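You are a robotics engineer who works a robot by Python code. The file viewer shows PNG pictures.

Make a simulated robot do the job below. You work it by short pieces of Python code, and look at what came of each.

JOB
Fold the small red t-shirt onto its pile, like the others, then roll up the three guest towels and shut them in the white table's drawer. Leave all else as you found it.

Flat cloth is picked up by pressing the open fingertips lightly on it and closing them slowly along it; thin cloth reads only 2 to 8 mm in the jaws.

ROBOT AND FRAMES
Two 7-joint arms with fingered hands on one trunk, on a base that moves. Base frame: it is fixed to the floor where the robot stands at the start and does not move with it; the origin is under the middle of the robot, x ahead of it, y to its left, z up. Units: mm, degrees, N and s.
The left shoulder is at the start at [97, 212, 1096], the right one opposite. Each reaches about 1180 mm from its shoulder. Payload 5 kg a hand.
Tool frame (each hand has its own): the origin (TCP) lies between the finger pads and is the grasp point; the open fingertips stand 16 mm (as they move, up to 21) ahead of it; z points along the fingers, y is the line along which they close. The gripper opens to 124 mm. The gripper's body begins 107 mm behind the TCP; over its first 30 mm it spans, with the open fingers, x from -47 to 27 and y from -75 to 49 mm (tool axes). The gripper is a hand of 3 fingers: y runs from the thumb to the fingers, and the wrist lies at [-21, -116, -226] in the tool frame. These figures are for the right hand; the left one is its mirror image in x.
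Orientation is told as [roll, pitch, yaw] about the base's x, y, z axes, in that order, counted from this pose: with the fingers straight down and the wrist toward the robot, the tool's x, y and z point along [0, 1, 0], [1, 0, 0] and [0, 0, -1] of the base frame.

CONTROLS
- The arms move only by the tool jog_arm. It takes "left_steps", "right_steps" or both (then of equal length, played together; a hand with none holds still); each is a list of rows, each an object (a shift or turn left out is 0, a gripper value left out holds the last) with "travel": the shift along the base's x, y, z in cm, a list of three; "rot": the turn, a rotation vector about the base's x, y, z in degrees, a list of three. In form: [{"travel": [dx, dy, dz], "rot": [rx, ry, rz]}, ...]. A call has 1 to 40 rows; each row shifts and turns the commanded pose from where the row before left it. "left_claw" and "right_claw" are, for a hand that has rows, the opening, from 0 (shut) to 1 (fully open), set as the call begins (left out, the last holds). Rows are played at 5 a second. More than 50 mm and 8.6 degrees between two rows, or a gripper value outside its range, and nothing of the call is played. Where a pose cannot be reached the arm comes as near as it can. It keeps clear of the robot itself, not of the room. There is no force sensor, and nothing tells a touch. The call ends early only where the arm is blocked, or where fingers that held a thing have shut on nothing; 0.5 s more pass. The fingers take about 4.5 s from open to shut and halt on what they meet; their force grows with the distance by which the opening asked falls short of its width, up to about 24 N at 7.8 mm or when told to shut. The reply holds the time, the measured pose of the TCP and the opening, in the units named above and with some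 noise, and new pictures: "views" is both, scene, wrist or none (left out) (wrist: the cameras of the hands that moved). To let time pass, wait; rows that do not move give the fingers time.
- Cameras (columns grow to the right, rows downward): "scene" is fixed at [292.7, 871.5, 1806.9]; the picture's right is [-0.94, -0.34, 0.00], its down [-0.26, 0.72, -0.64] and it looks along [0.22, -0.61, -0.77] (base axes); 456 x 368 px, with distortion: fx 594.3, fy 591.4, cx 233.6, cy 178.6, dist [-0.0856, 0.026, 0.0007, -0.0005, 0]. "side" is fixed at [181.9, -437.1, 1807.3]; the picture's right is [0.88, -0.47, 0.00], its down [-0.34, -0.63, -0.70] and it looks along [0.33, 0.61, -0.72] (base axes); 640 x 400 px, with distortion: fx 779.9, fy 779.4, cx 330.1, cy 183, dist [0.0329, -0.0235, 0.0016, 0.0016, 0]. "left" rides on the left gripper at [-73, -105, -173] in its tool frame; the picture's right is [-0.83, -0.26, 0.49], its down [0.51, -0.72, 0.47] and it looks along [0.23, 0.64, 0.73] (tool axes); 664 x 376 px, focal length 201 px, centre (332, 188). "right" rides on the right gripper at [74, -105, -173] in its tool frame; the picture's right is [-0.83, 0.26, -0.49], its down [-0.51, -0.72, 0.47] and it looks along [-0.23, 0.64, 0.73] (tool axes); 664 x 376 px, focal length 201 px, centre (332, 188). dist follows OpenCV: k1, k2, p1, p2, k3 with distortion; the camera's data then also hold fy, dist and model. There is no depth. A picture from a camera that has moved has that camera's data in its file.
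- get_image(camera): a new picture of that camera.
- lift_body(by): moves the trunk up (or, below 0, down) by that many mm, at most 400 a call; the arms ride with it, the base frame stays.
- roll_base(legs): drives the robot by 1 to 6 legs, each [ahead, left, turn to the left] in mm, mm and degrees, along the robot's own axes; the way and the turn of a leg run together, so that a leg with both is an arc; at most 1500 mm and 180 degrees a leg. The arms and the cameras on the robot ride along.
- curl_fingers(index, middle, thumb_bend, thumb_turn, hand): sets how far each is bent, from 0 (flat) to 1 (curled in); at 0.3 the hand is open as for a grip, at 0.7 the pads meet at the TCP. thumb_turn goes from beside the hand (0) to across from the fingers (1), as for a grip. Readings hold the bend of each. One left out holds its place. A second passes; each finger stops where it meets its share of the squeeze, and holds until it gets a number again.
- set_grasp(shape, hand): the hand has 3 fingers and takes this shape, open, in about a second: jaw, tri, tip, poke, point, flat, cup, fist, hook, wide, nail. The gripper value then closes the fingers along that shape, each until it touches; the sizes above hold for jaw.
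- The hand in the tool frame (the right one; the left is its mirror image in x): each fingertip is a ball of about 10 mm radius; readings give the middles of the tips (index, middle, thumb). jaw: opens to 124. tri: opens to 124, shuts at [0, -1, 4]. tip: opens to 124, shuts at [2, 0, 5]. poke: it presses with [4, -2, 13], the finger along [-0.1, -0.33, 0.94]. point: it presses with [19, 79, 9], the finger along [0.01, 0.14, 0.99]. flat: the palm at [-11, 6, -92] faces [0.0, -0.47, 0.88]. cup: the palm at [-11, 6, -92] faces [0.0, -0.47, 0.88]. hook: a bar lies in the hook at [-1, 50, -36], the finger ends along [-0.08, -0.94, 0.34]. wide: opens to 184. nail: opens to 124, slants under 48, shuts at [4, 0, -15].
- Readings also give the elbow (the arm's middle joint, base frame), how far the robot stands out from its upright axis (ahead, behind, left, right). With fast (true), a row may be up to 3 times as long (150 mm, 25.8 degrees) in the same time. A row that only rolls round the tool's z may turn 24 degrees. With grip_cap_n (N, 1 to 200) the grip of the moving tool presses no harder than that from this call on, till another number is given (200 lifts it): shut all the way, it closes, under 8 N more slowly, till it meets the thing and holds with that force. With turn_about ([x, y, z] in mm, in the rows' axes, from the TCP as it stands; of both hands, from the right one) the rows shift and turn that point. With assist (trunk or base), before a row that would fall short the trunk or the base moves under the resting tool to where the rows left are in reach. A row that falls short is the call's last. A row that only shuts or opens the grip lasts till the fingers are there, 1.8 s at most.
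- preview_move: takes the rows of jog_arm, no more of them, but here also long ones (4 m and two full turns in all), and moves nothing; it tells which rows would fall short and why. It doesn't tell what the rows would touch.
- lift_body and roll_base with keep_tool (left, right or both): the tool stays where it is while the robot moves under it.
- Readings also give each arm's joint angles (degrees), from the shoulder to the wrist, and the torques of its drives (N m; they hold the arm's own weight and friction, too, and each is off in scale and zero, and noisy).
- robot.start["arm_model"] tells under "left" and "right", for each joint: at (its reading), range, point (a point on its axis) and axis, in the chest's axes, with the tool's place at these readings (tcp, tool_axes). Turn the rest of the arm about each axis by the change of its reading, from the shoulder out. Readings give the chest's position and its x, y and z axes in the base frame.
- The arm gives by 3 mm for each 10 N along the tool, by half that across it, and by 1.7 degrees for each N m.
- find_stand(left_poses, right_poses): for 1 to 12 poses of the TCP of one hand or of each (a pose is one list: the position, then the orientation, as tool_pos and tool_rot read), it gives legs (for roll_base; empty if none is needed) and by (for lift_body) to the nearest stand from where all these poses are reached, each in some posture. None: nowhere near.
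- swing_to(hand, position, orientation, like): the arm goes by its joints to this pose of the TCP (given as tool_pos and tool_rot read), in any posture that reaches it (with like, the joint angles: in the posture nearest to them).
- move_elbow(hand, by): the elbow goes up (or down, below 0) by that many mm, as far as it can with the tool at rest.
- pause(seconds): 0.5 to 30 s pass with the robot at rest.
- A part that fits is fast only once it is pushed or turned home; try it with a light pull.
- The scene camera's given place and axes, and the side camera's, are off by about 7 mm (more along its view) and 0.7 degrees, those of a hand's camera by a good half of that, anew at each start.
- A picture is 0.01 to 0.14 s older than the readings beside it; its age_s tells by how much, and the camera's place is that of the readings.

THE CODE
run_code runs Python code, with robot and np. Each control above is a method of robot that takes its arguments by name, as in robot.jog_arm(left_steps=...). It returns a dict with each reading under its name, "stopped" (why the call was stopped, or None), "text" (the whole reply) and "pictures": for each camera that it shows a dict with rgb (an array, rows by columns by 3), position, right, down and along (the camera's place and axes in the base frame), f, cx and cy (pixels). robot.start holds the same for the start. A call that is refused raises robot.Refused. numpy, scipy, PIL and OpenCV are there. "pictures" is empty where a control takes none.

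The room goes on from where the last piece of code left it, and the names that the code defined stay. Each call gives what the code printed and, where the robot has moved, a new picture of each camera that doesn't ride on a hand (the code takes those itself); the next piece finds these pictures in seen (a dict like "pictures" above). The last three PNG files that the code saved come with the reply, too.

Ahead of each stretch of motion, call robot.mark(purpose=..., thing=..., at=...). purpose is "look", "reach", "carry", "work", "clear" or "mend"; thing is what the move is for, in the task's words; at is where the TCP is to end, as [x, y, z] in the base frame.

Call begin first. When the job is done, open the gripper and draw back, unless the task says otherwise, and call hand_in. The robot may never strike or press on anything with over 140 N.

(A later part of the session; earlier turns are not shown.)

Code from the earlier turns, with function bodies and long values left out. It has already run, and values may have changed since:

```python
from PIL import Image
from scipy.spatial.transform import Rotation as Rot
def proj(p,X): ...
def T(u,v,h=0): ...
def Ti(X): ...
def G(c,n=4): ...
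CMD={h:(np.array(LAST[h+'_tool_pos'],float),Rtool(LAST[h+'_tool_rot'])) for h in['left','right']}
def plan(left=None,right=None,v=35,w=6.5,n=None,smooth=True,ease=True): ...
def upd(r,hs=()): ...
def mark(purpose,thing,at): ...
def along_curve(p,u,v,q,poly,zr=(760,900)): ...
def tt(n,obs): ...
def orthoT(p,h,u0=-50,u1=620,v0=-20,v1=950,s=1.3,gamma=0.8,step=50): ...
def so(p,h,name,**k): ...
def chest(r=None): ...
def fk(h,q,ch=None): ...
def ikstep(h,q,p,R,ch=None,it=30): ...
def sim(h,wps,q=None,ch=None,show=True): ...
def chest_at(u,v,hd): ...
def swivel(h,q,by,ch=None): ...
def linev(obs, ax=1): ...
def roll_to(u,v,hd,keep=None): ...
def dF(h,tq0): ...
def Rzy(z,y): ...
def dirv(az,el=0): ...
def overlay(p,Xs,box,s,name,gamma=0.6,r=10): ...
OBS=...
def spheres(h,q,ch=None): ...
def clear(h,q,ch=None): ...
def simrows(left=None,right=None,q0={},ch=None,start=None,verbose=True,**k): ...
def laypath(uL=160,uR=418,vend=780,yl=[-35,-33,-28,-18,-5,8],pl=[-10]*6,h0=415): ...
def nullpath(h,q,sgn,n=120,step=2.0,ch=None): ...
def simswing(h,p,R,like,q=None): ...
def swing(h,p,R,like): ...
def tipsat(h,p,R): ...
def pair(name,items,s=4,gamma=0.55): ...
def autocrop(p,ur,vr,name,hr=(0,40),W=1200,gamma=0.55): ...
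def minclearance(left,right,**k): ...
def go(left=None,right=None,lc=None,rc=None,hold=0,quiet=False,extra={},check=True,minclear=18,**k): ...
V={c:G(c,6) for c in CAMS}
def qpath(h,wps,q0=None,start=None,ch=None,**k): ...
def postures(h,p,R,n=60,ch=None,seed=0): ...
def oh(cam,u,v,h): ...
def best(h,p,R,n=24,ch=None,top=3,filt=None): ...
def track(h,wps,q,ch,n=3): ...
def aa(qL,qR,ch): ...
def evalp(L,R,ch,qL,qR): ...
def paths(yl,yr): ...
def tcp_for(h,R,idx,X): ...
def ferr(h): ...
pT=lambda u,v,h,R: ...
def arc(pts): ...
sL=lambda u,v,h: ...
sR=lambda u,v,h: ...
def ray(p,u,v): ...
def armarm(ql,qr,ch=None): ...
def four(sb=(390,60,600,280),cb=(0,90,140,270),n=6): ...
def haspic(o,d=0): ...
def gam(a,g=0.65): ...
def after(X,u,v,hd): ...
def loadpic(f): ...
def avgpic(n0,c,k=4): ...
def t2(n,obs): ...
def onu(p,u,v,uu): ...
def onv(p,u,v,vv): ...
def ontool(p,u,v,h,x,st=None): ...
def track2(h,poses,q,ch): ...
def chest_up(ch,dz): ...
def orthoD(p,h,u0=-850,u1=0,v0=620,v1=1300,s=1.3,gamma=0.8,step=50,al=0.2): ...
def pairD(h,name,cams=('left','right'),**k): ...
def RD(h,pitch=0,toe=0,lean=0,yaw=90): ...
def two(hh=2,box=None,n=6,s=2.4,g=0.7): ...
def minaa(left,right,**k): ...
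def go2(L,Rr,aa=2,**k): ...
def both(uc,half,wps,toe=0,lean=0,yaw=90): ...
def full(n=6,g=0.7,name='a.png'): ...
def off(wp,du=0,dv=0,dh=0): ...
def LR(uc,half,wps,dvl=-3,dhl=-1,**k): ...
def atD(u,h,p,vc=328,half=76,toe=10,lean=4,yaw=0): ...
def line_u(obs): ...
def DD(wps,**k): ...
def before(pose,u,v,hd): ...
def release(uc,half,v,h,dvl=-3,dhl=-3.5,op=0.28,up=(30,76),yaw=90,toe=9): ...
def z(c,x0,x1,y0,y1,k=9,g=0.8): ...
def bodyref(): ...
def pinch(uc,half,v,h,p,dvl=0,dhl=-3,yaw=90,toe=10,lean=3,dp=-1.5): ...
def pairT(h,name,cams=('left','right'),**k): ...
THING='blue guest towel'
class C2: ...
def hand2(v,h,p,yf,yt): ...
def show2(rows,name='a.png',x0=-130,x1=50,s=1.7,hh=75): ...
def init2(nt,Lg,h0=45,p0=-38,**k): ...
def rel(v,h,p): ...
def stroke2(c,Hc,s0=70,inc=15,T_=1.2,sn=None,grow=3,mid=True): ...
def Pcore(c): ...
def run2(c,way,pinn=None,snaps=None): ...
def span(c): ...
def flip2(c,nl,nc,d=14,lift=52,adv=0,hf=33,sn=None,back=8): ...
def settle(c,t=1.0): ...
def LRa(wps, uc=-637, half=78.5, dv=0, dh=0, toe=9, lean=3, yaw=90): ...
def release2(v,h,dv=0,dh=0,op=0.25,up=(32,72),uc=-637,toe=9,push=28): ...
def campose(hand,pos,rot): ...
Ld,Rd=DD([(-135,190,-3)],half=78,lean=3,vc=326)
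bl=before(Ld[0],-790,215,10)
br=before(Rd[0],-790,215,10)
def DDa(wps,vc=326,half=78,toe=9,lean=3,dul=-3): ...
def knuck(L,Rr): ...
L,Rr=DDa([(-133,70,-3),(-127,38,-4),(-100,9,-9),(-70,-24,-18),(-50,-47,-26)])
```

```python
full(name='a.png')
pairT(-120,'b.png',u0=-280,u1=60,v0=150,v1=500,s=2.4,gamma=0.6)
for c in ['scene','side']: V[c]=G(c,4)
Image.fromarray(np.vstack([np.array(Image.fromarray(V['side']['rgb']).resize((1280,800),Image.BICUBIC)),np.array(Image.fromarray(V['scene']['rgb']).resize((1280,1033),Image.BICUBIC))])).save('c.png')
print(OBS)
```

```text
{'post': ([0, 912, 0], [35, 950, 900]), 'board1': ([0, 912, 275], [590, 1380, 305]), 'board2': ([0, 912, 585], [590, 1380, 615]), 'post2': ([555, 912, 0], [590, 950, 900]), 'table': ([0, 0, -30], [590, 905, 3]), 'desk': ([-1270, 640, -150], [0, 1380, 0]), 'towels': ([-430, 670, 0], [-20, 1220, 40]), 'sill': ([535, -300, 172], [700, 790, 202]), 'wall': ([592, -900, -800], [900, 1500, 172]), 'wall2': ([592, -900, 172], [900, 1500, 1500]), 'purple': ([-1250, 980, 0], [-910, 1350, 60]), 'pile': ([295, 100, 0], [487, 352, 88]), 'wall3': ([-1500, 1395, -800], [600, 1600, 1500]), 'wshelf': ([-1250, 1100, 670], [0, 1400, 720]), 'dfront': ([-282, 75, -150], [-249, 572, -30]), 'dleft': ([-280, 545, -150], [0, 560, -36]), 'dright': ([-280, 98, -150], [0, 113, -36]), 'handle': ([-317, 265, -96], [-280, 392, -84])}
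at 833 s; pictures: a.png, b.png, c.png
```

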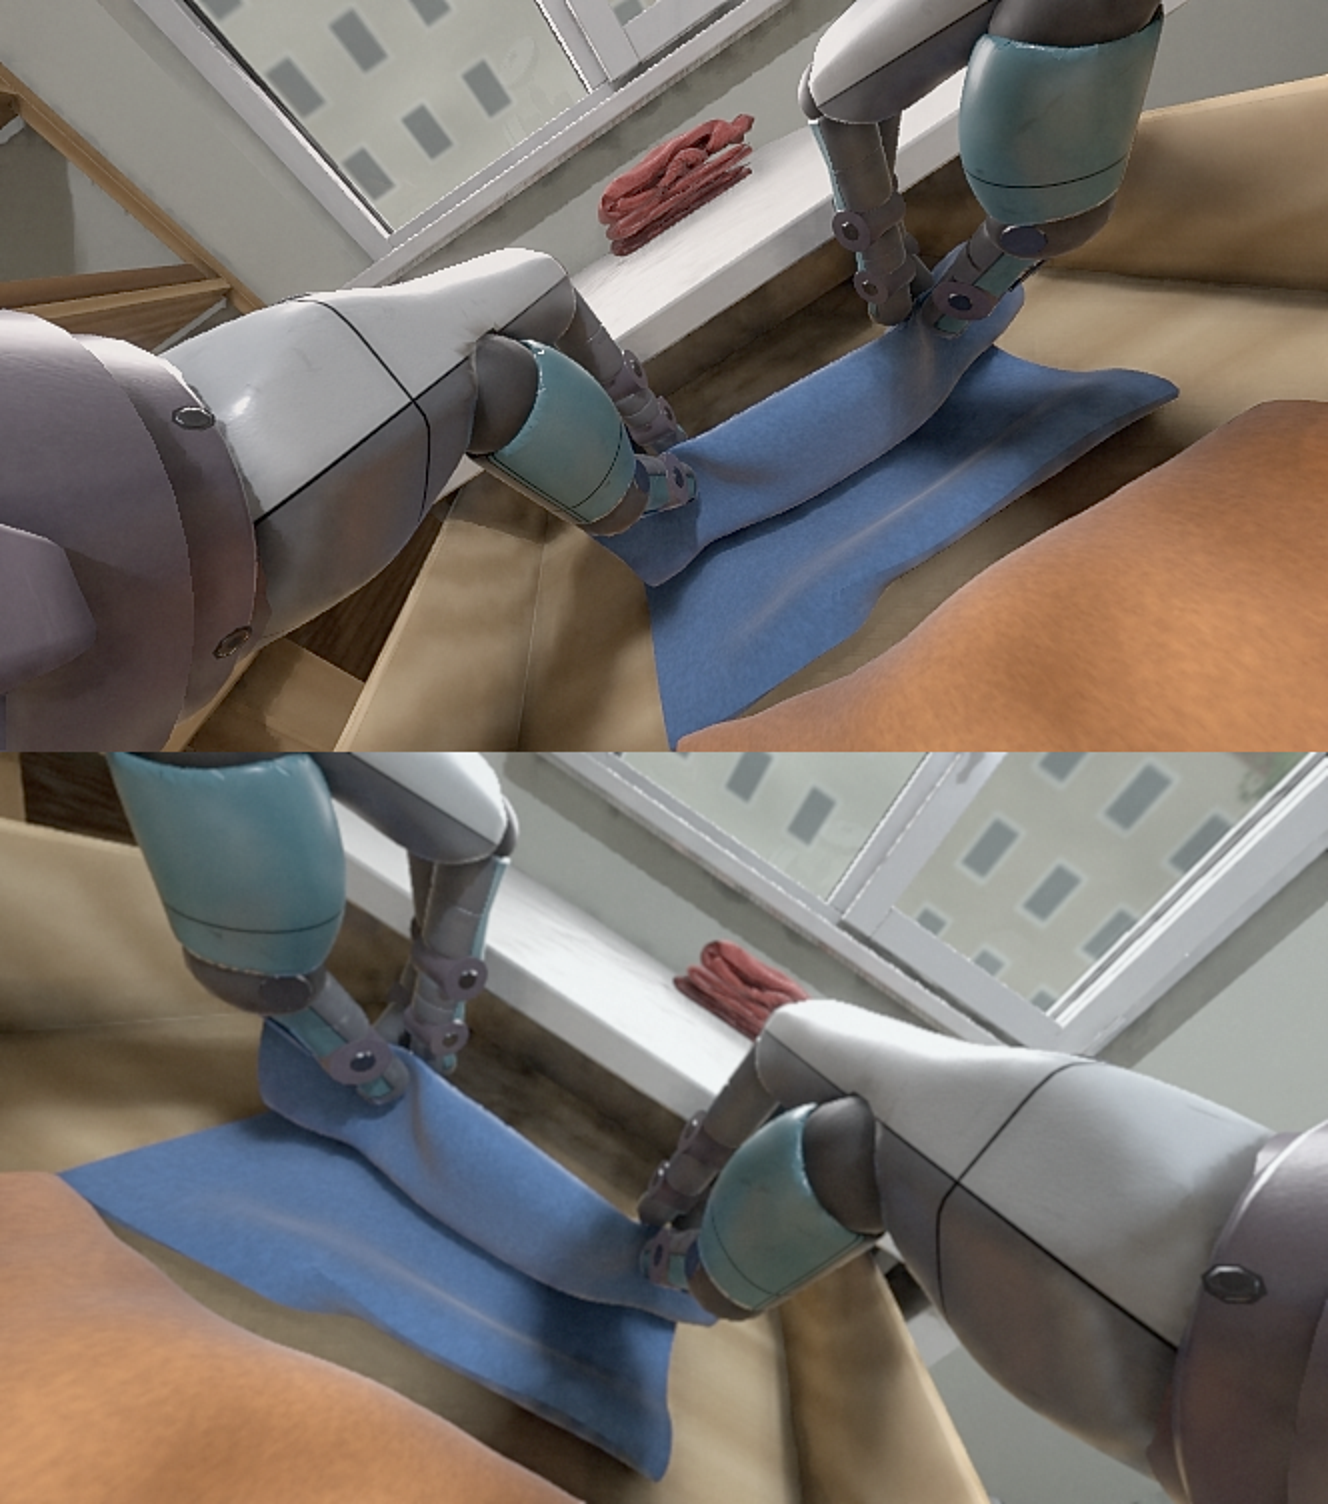

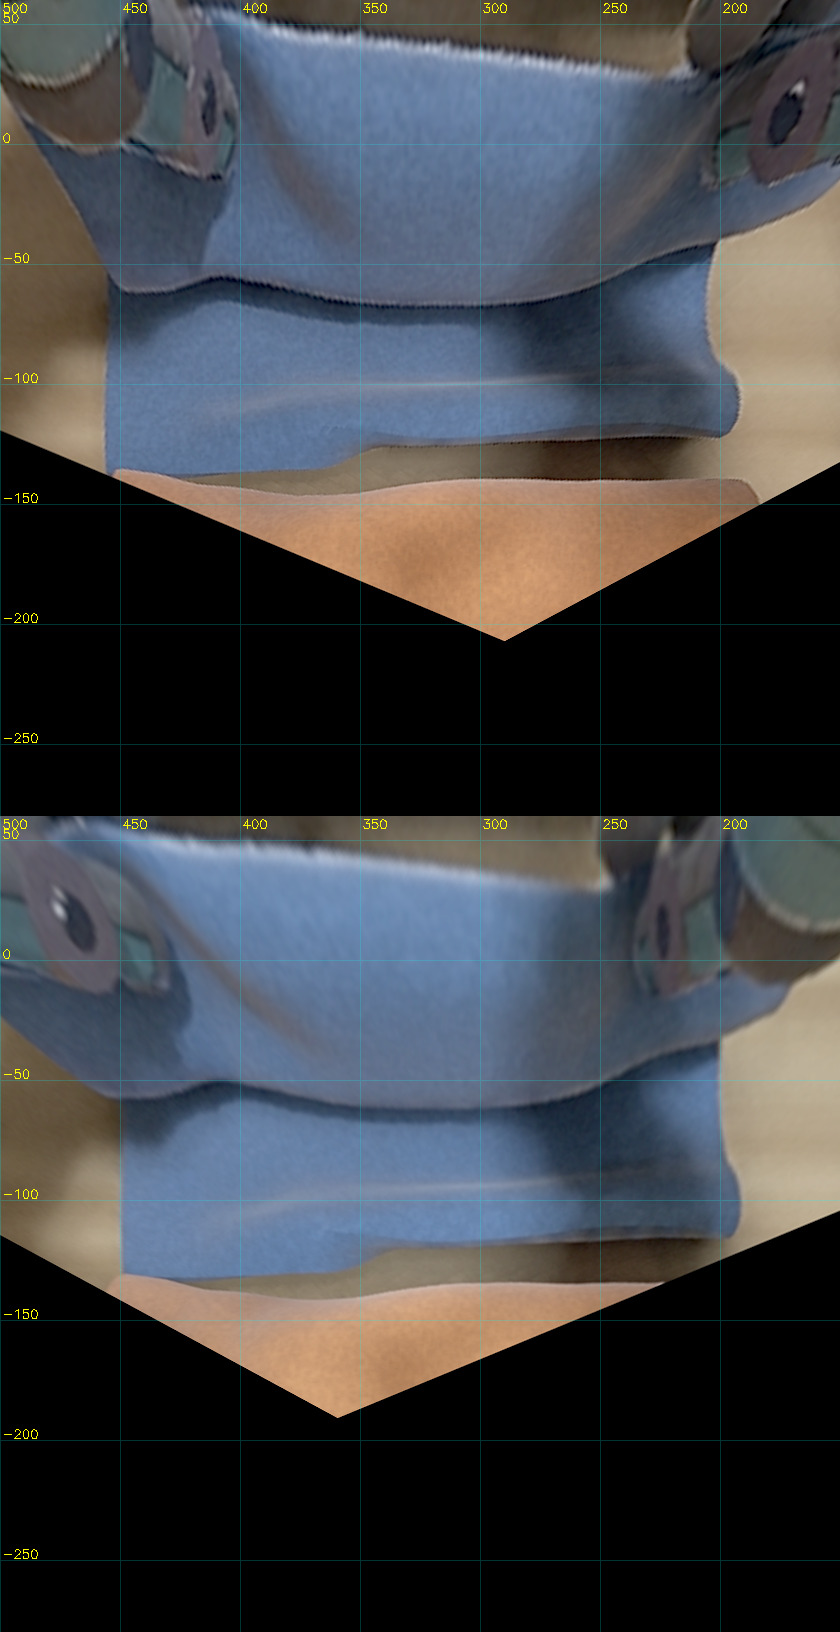

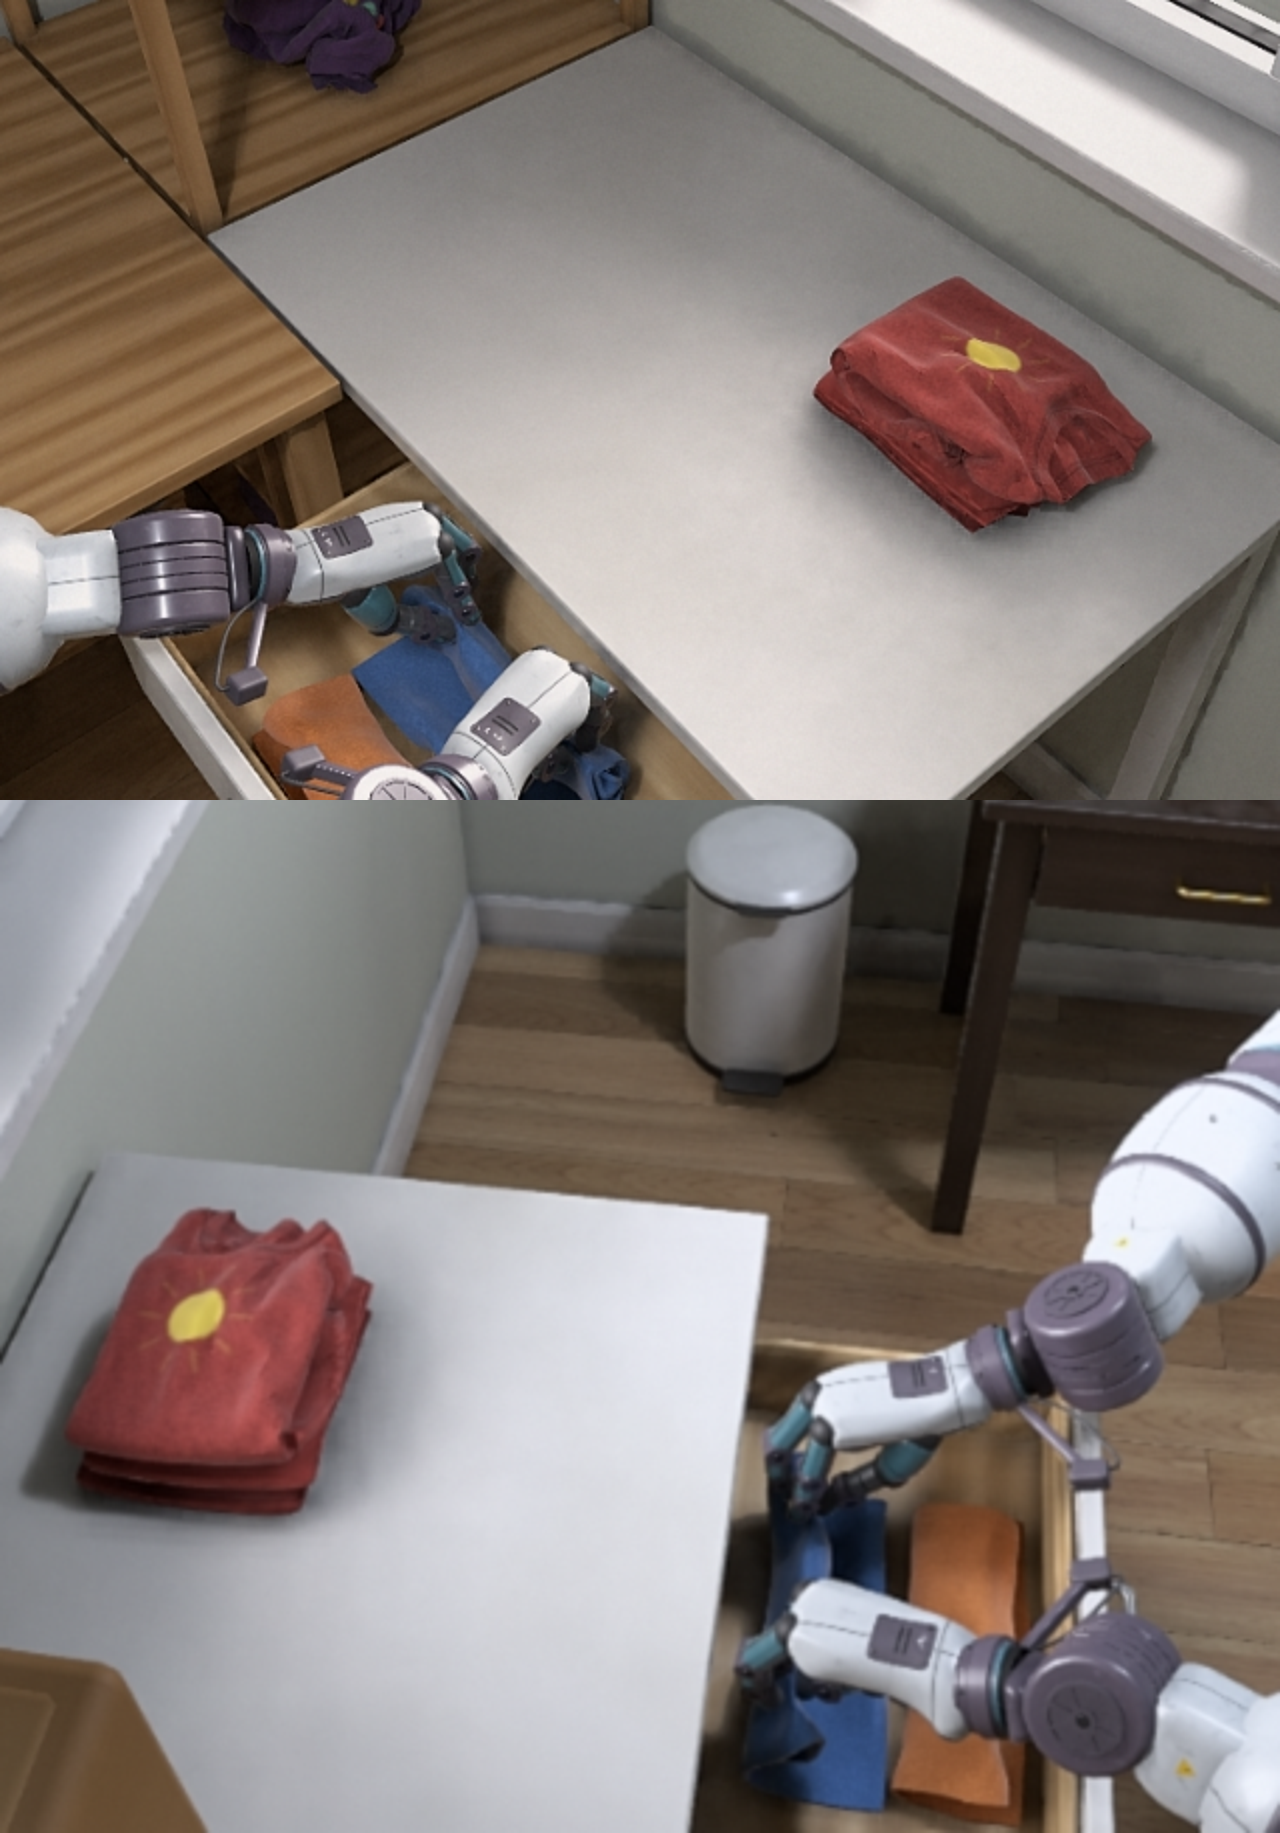

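```python
L,Rr=DDa([(-41,-54,-29),(-35,-62,-31)])
print(knuck(L,Rr), minclearance(L,Rr,v=6))
mark('carry',THING,Rr[-1][0])
go2(L,Rr,aa=-10,v=6,w=5,minclear=12)
full(name='a.png')
pairT(-120,'b.png',u0=-220,u1=60,v0=150,v1=500,s=2.4,gamma=0.6)
for c in ['scene','side']: V[c]=G(c,6)
Image.fromarray(np.vstack([np.array(Image.fromarray(gam(V['scene']['rgb'][190:368,240:400],0.7)).resize((1120,1246),Image.BICUBIC))])).save('c.png')
```

```text
[('left', (np.float64(14.9), 1, 34)), ('right', (np.float64(11.9), 1, 34))] (25, 'hand', 'table', 'right', 5)
t 834.8 rows 6 clear (25, 'hand', 'table', 'right', 5)
left T [-38.8 403.1 -65.5] base [406.2 328.5 710.5] rot [-3.2, -30.9, 3.0] err [-0.6 -1.  -0.8] 0.2 w 0.0 
   tips [[-9.3, 4.6, 5.8], [14.8, 2.1, 4.5], [-4.4, -19.3, 4.7]] tip h [-67.7 -69.  -79.2] 
   q [35.4, 23.5, -40.7, 83.6, -4.0, -20.1, 39.8] tq [26.29, 4.13, 13.4, 17.81, -0.03, 1.48, 0.02] elb [-240.0, 422.1, 918.0]
right T [-35.7 248.2 -61.5] base [441.  177.5 714.5] rot [2.9, -30.9, 20.8] err [-0.8  0.1  0.5] 0.2 w 0.0 
   tips [[8.1, 1.2, 4.5], [-14.5, 3.6, 5.5], [-3.5, -19.5, 3.5]] tip h [-64.4 -65.  -74.7] 
   q [38.3, 29.5, -53.9, 90.3, -31.9, -44.4, 81.9] tq [37.66, 12.22, 15.05, 17.02, -1.18, 0.07, -0.31] elb [66.0, -319.9, 941.0]
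at 835 s; pictures: scene, side, a.png, b.png, c.png
```

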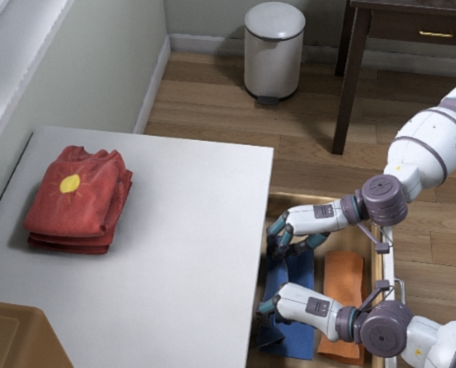

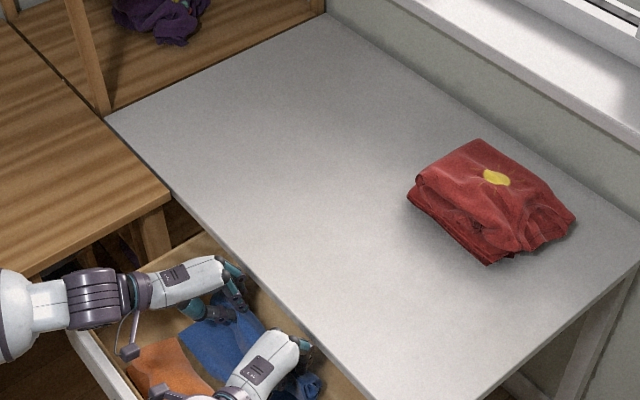

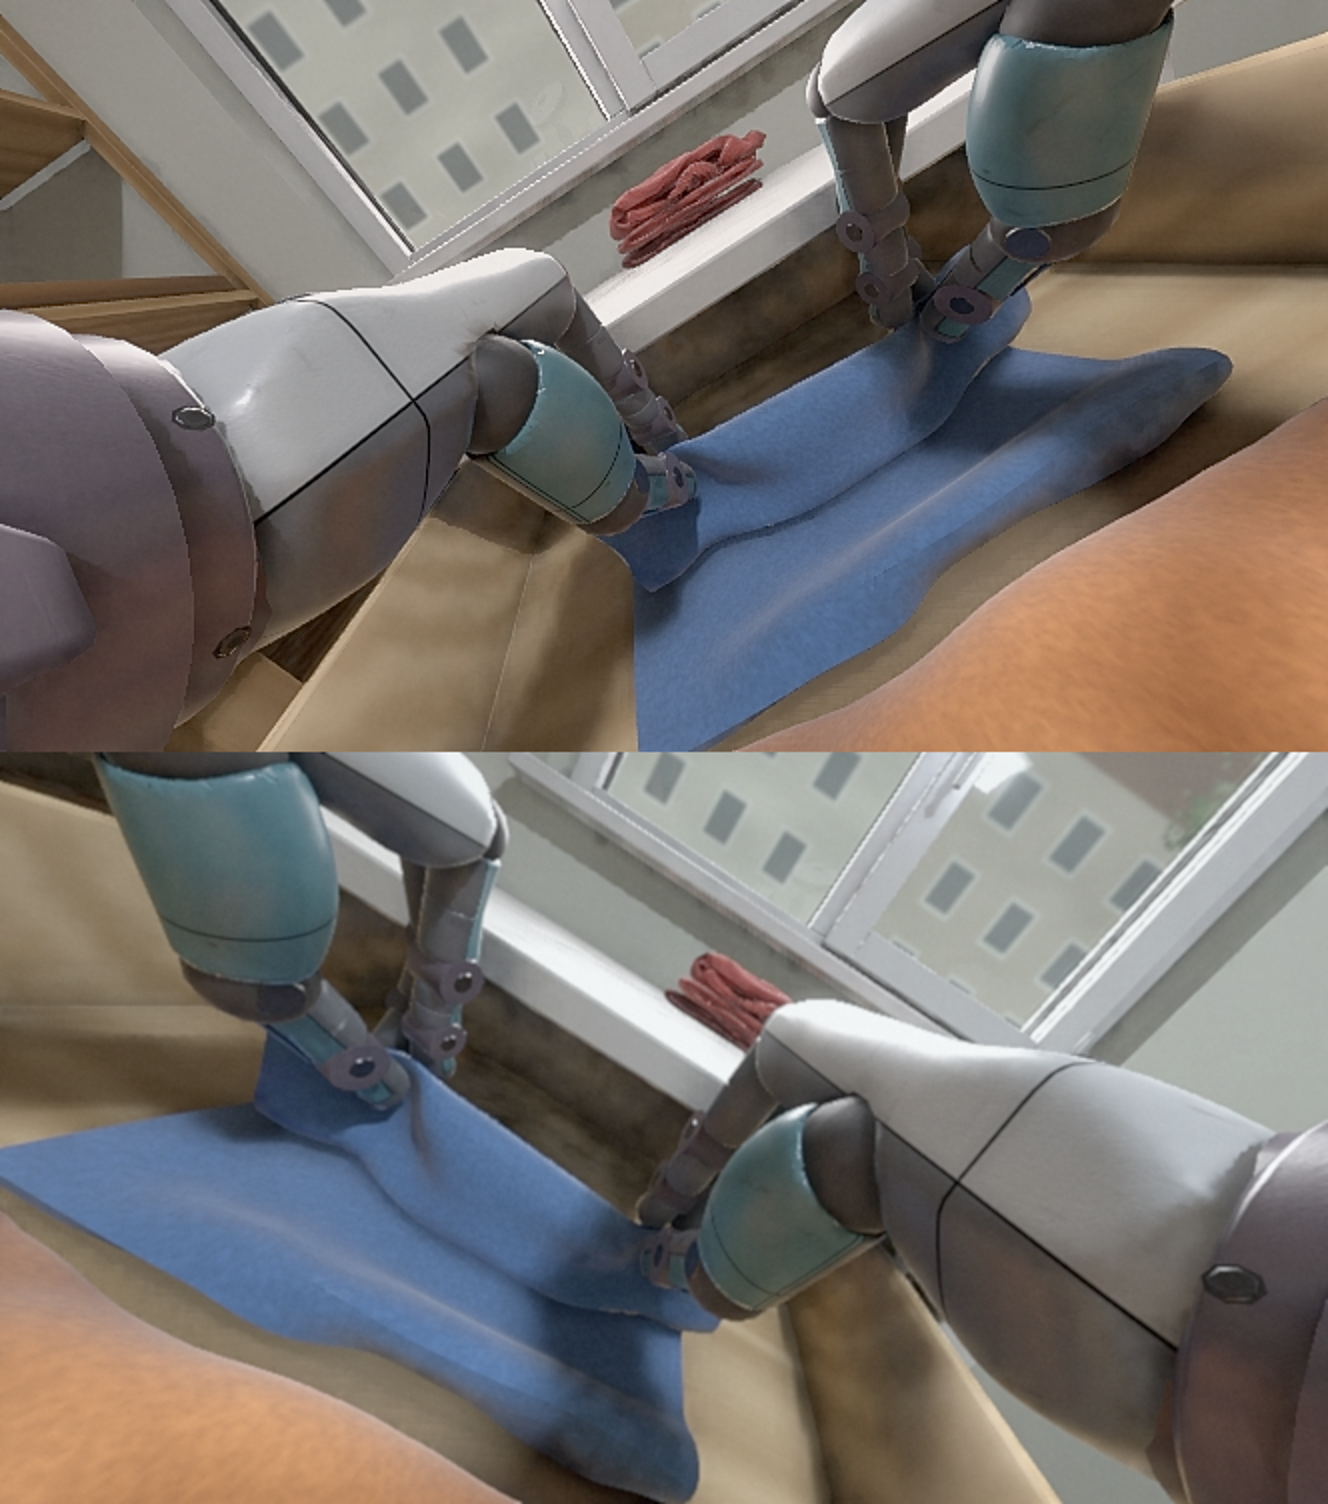

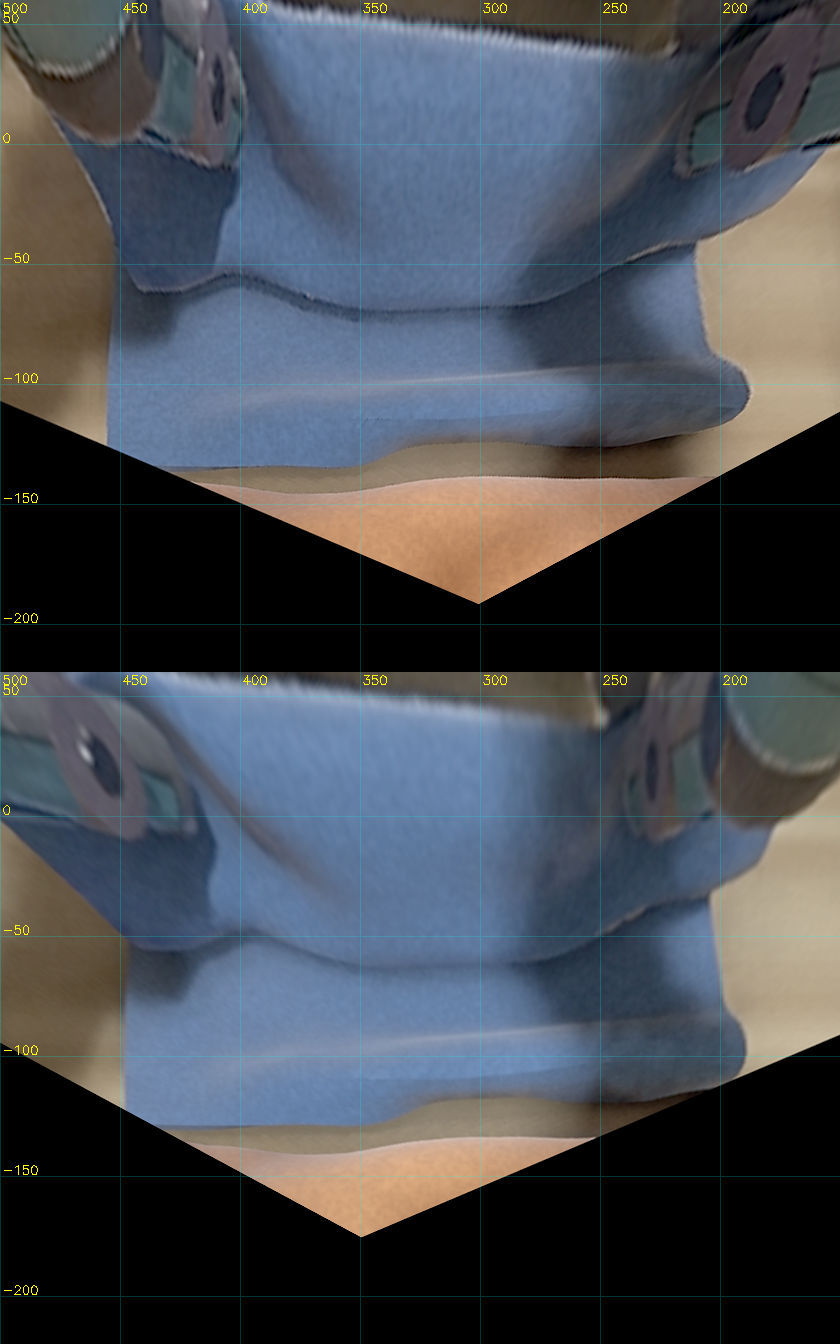

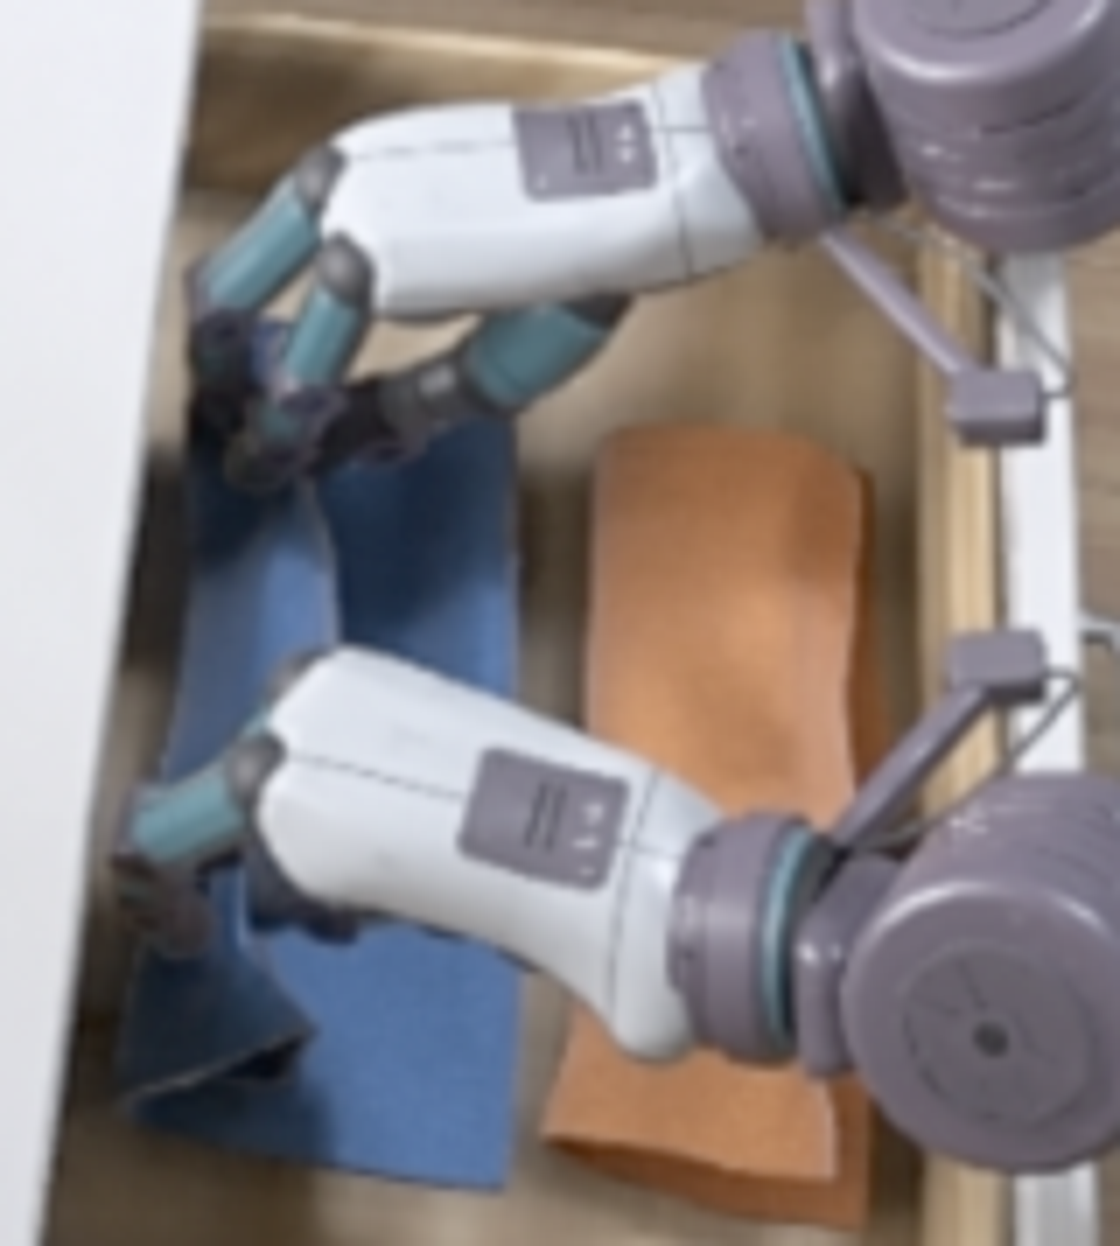

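```python
L,Rr=DDa([(-42,-42,-29),(-44,-10,-26)])
print(knuck(L,Rr), minclearance(L,Rr,v=9))
mark('mend',THING,Rr[-1][0])
go2(L,Rr,aa=-10,v=9,w=5,minclear=12)
def dv3(h=-125,u0=-220,u1=60):
    full(name='a.png')
    pairT(h,'b.png',u0=u0,u1=u1,v0=150,v1=500,s=2.4,gamma=0.6)
    for c in ['scene','side']: V[c]=G(c,6)
    Image.fromarray(np.vstack([np.array(Image.fromarray(gam(V['scene']['rgb'][190:368,240:400],0.7)).resize((1120,1246),Image.BICUBIC))])).save('c.png')
dv3()
```

```text
[('left', (np.float64(17.5), 0, 34)), ('right', (np.float64(14.2), 0, 22))] (27, 'hand', 'table', 'right', 0)
t 837.0 rows 8 clear (27, 'hand', 'table', 'right', 0)
left T [-47.2 403.5 -12.5] base [397.9 327.1 763.5] rot [-2.9, -26.1, 2.6] err [-0.1 -0.6  0.2] 0.2 w 0.0 
   tips [[-9.3, 4.6, 5.8], [14.8, 2.1, 4.5], [-5.1, -19.7, 4.4]] tip h [-15.3 -16.3 -24.9] 
   q [40.0, 28.8, -45.5, 91.9, 4.4, -31.5, 39.4] tq [25.94, 6.4, 16.88, 15.38, -0.39, 1.21, 0.03] elb [-231.9, 467.0, 946.8]
right T [-44.2 248.1  -9.3] base [432.7 175.6 766.7] rot [3.1, -26.1, 20.8] err [-0.3  0.   0.7] 0.1 w 0.0 
   tips [[7.8, 0.7, 3.7], [-14.5, 3.6, 5.5], [-3.5, -19.5, 3.5]] tip h [-11.9 -13.4 -21.2] 
   q [42.0, 33.1, -55.2, 98.4, -18.0, -51.6, 73.8] tq [38.26, 13.8, 17.16, 15.8, -1.03, 0.0, -0.32] elb [92.9, -336.9, 966.0]
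at 837 s; pictures: scene, side, a.png, b.png, c.png
```

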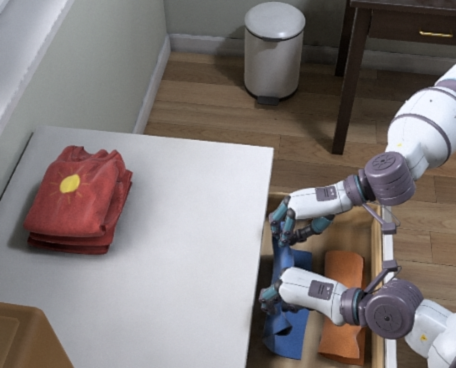

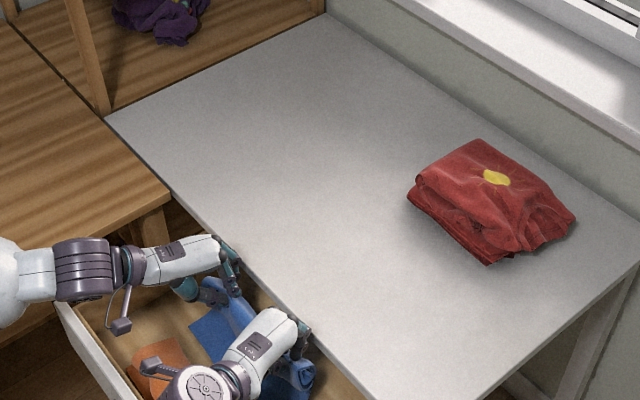

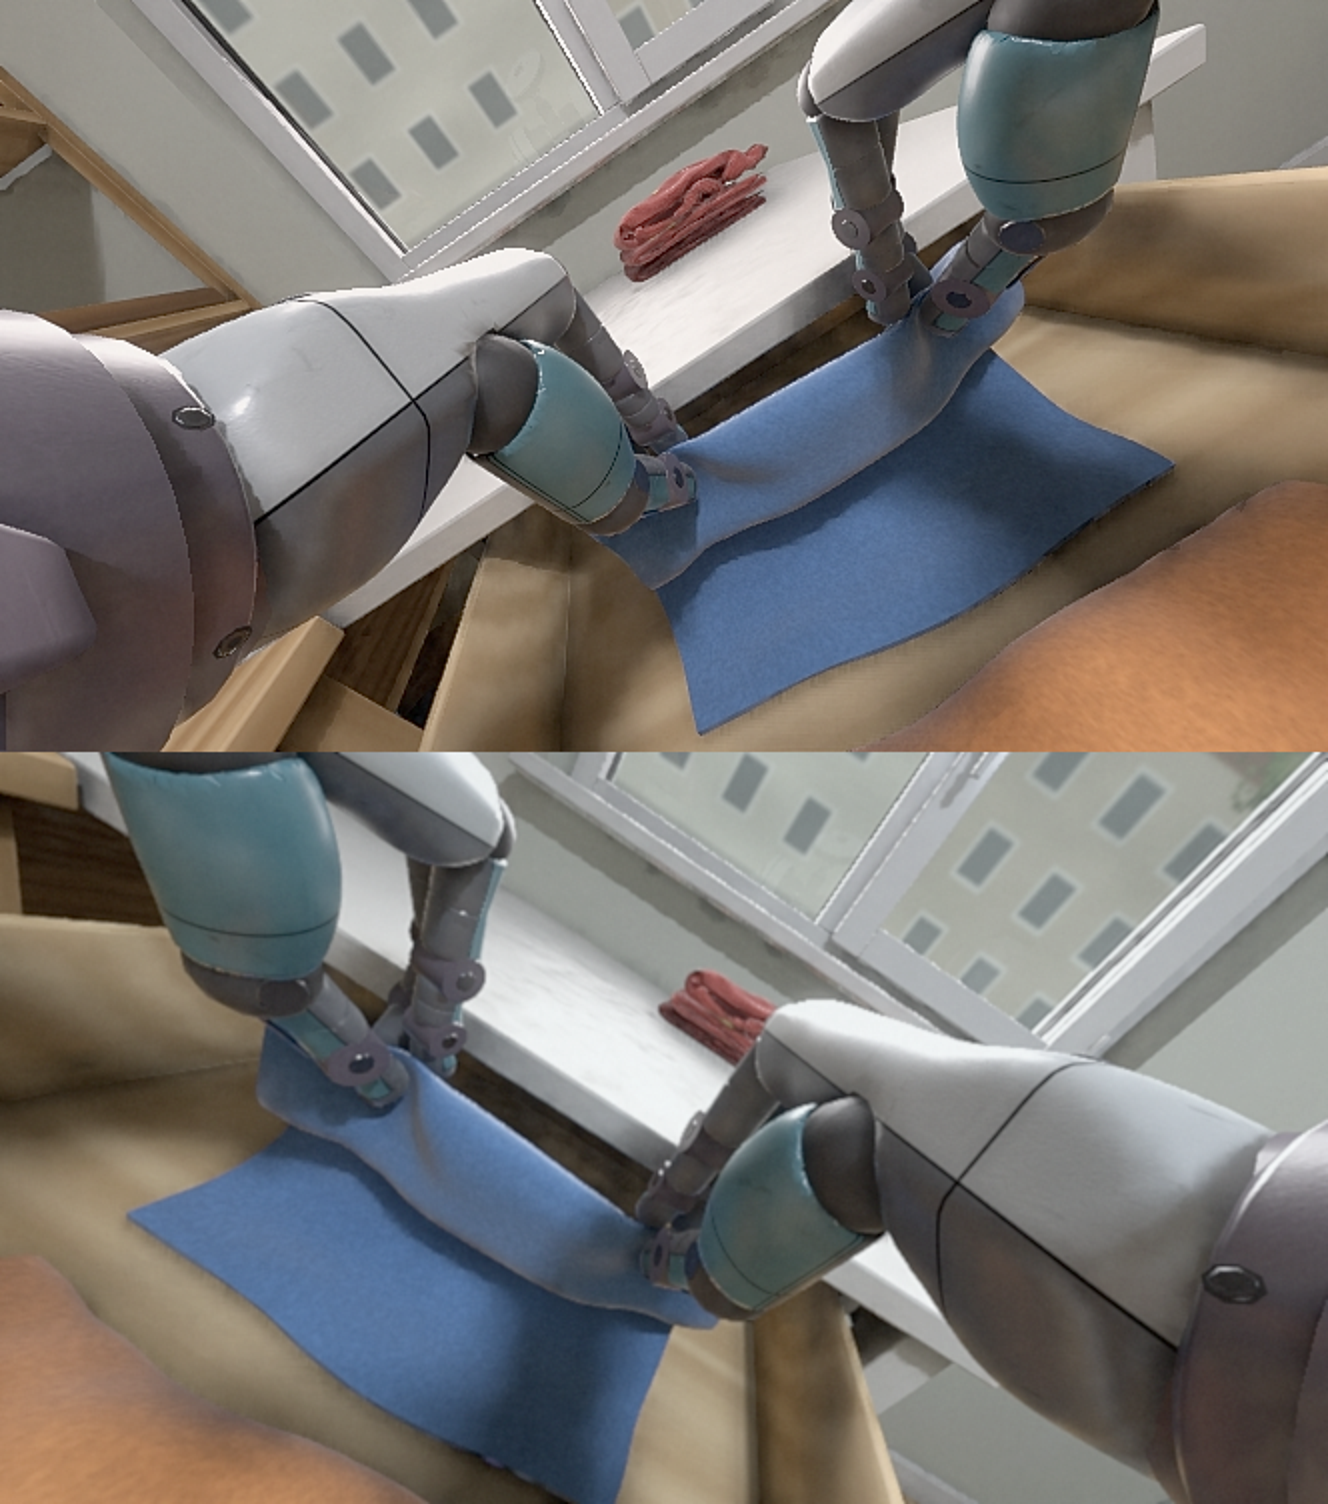

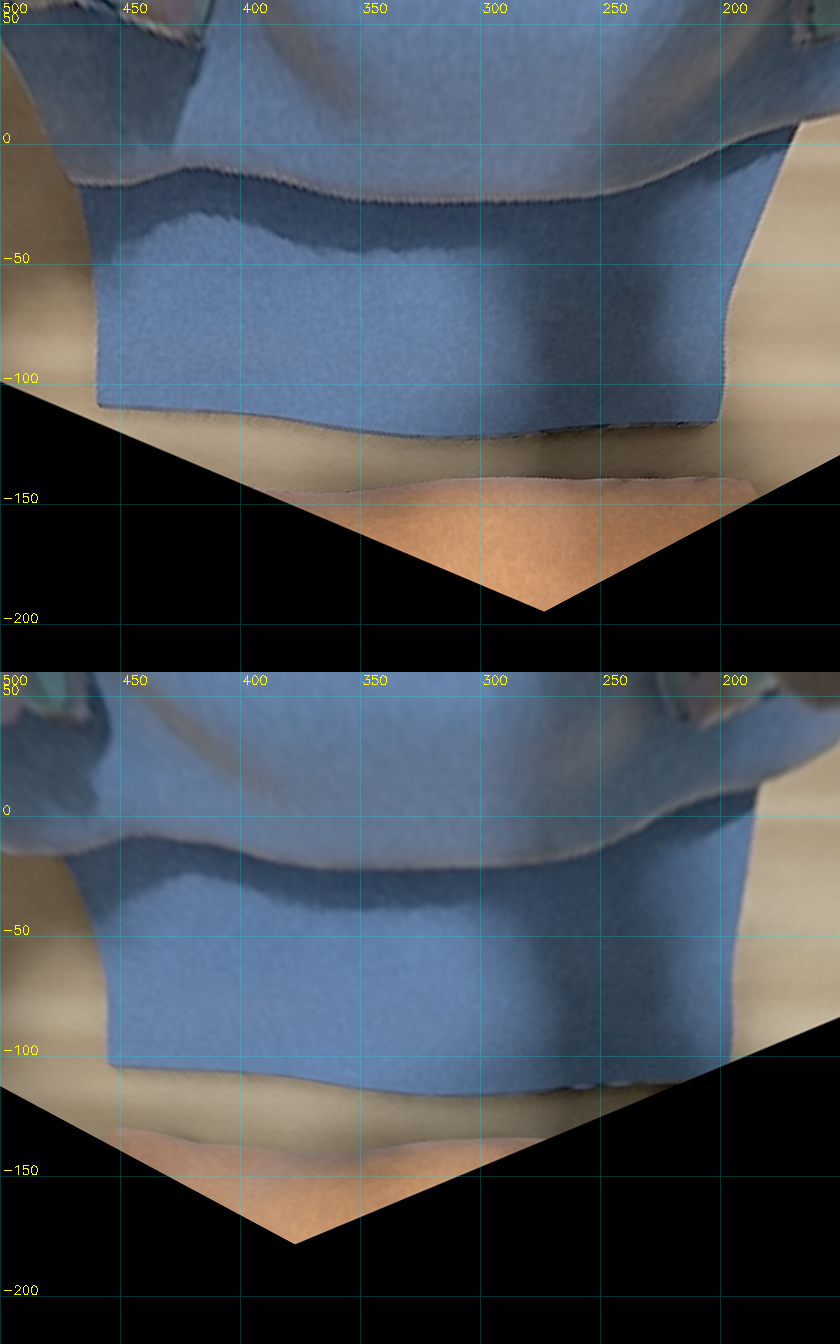

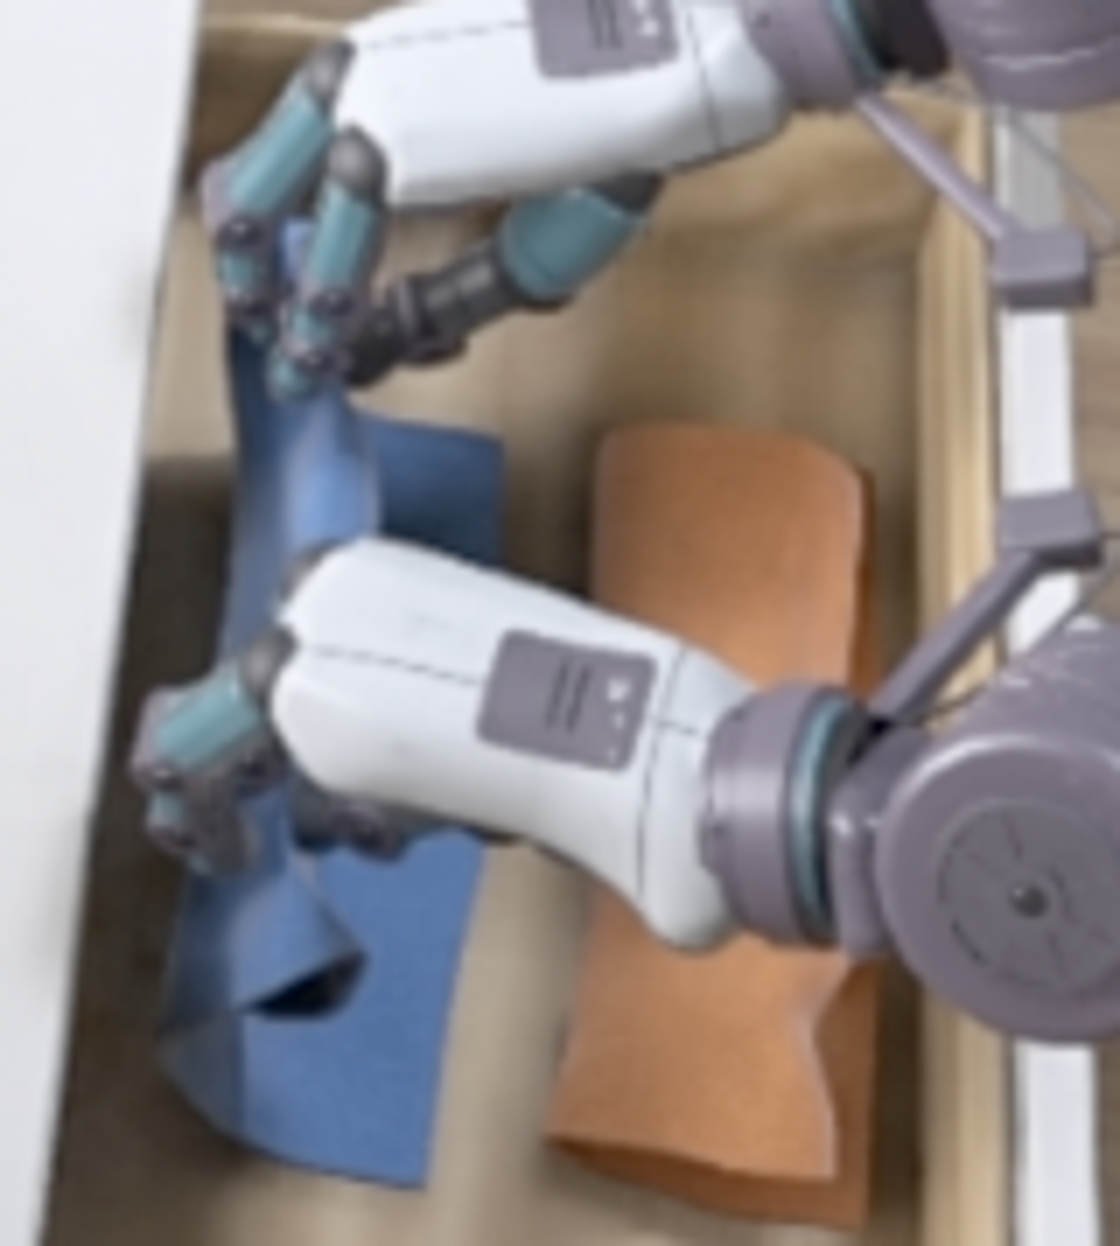

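```python
L,Rr=DDa([(-37,-24,-27),(-35,-44,-30),(-35,-62,-31)])
print(knuck(L,Rr), minclearance(L,Rr,v=8))
mark('carry',THING,Rr[-1][0])
go2(L,Rr,aa=-10,v=8,w=5,minclear=12)
dv3()
```

```text
[('left', (np.float64(13.5), 2, 22)), ('right', (np.float64(10.5), 2, 22))] (25, 'hand', 'table', 'right', 8)
t 839.5 rows 9 clear (25, 'hand', 'table', 'right', 8)
left T [-38.2 403.8 -64.7] base [406.7 329.3 711.3] rot [-3.1, -30.7, 2.8] err [-0.1 -0.2  0. ] 0.3 w 0.0 
   tips [[-9.3, 4.6, 5.8], [14.8, 2.1, 4.5], [-4.8, -19.5, 3.4]] tip h [-66.9 -68.2 -77.4] 
   q [35.7, 23.8, -41.1, 83.6, -3.7, -20.2, 39.9] tq [25.28, 4.89, 14.93, 16.47, -0.25, 1.28, 0.02] elb [-238.8, 425.1, 918.9]
right T [-34.9 248.  -61.9] base [441.8 177.5 714.1] rot [3.0, -31.0, 20.9] err [0.  0.1 0.1] 0.1 w 0.0 
   tips [[7.7, 0.8, 4.2], [-14.5, 3.6, 5.5], [-3.5, -19.5, 3.5]] tip h [-64.7 -65.4 -75.1] 
   q [38.3, 29.6, -53.8, 90.2, -32.1, -44.0, 82.1] tq [37.07, 12.89, 15.19, 16.85, -1.3, -0.09, -0.23] elb [66.1, -321.1, 941.0]
at 840 s; pictures: scene, side, a.png, b.png, c.png
```

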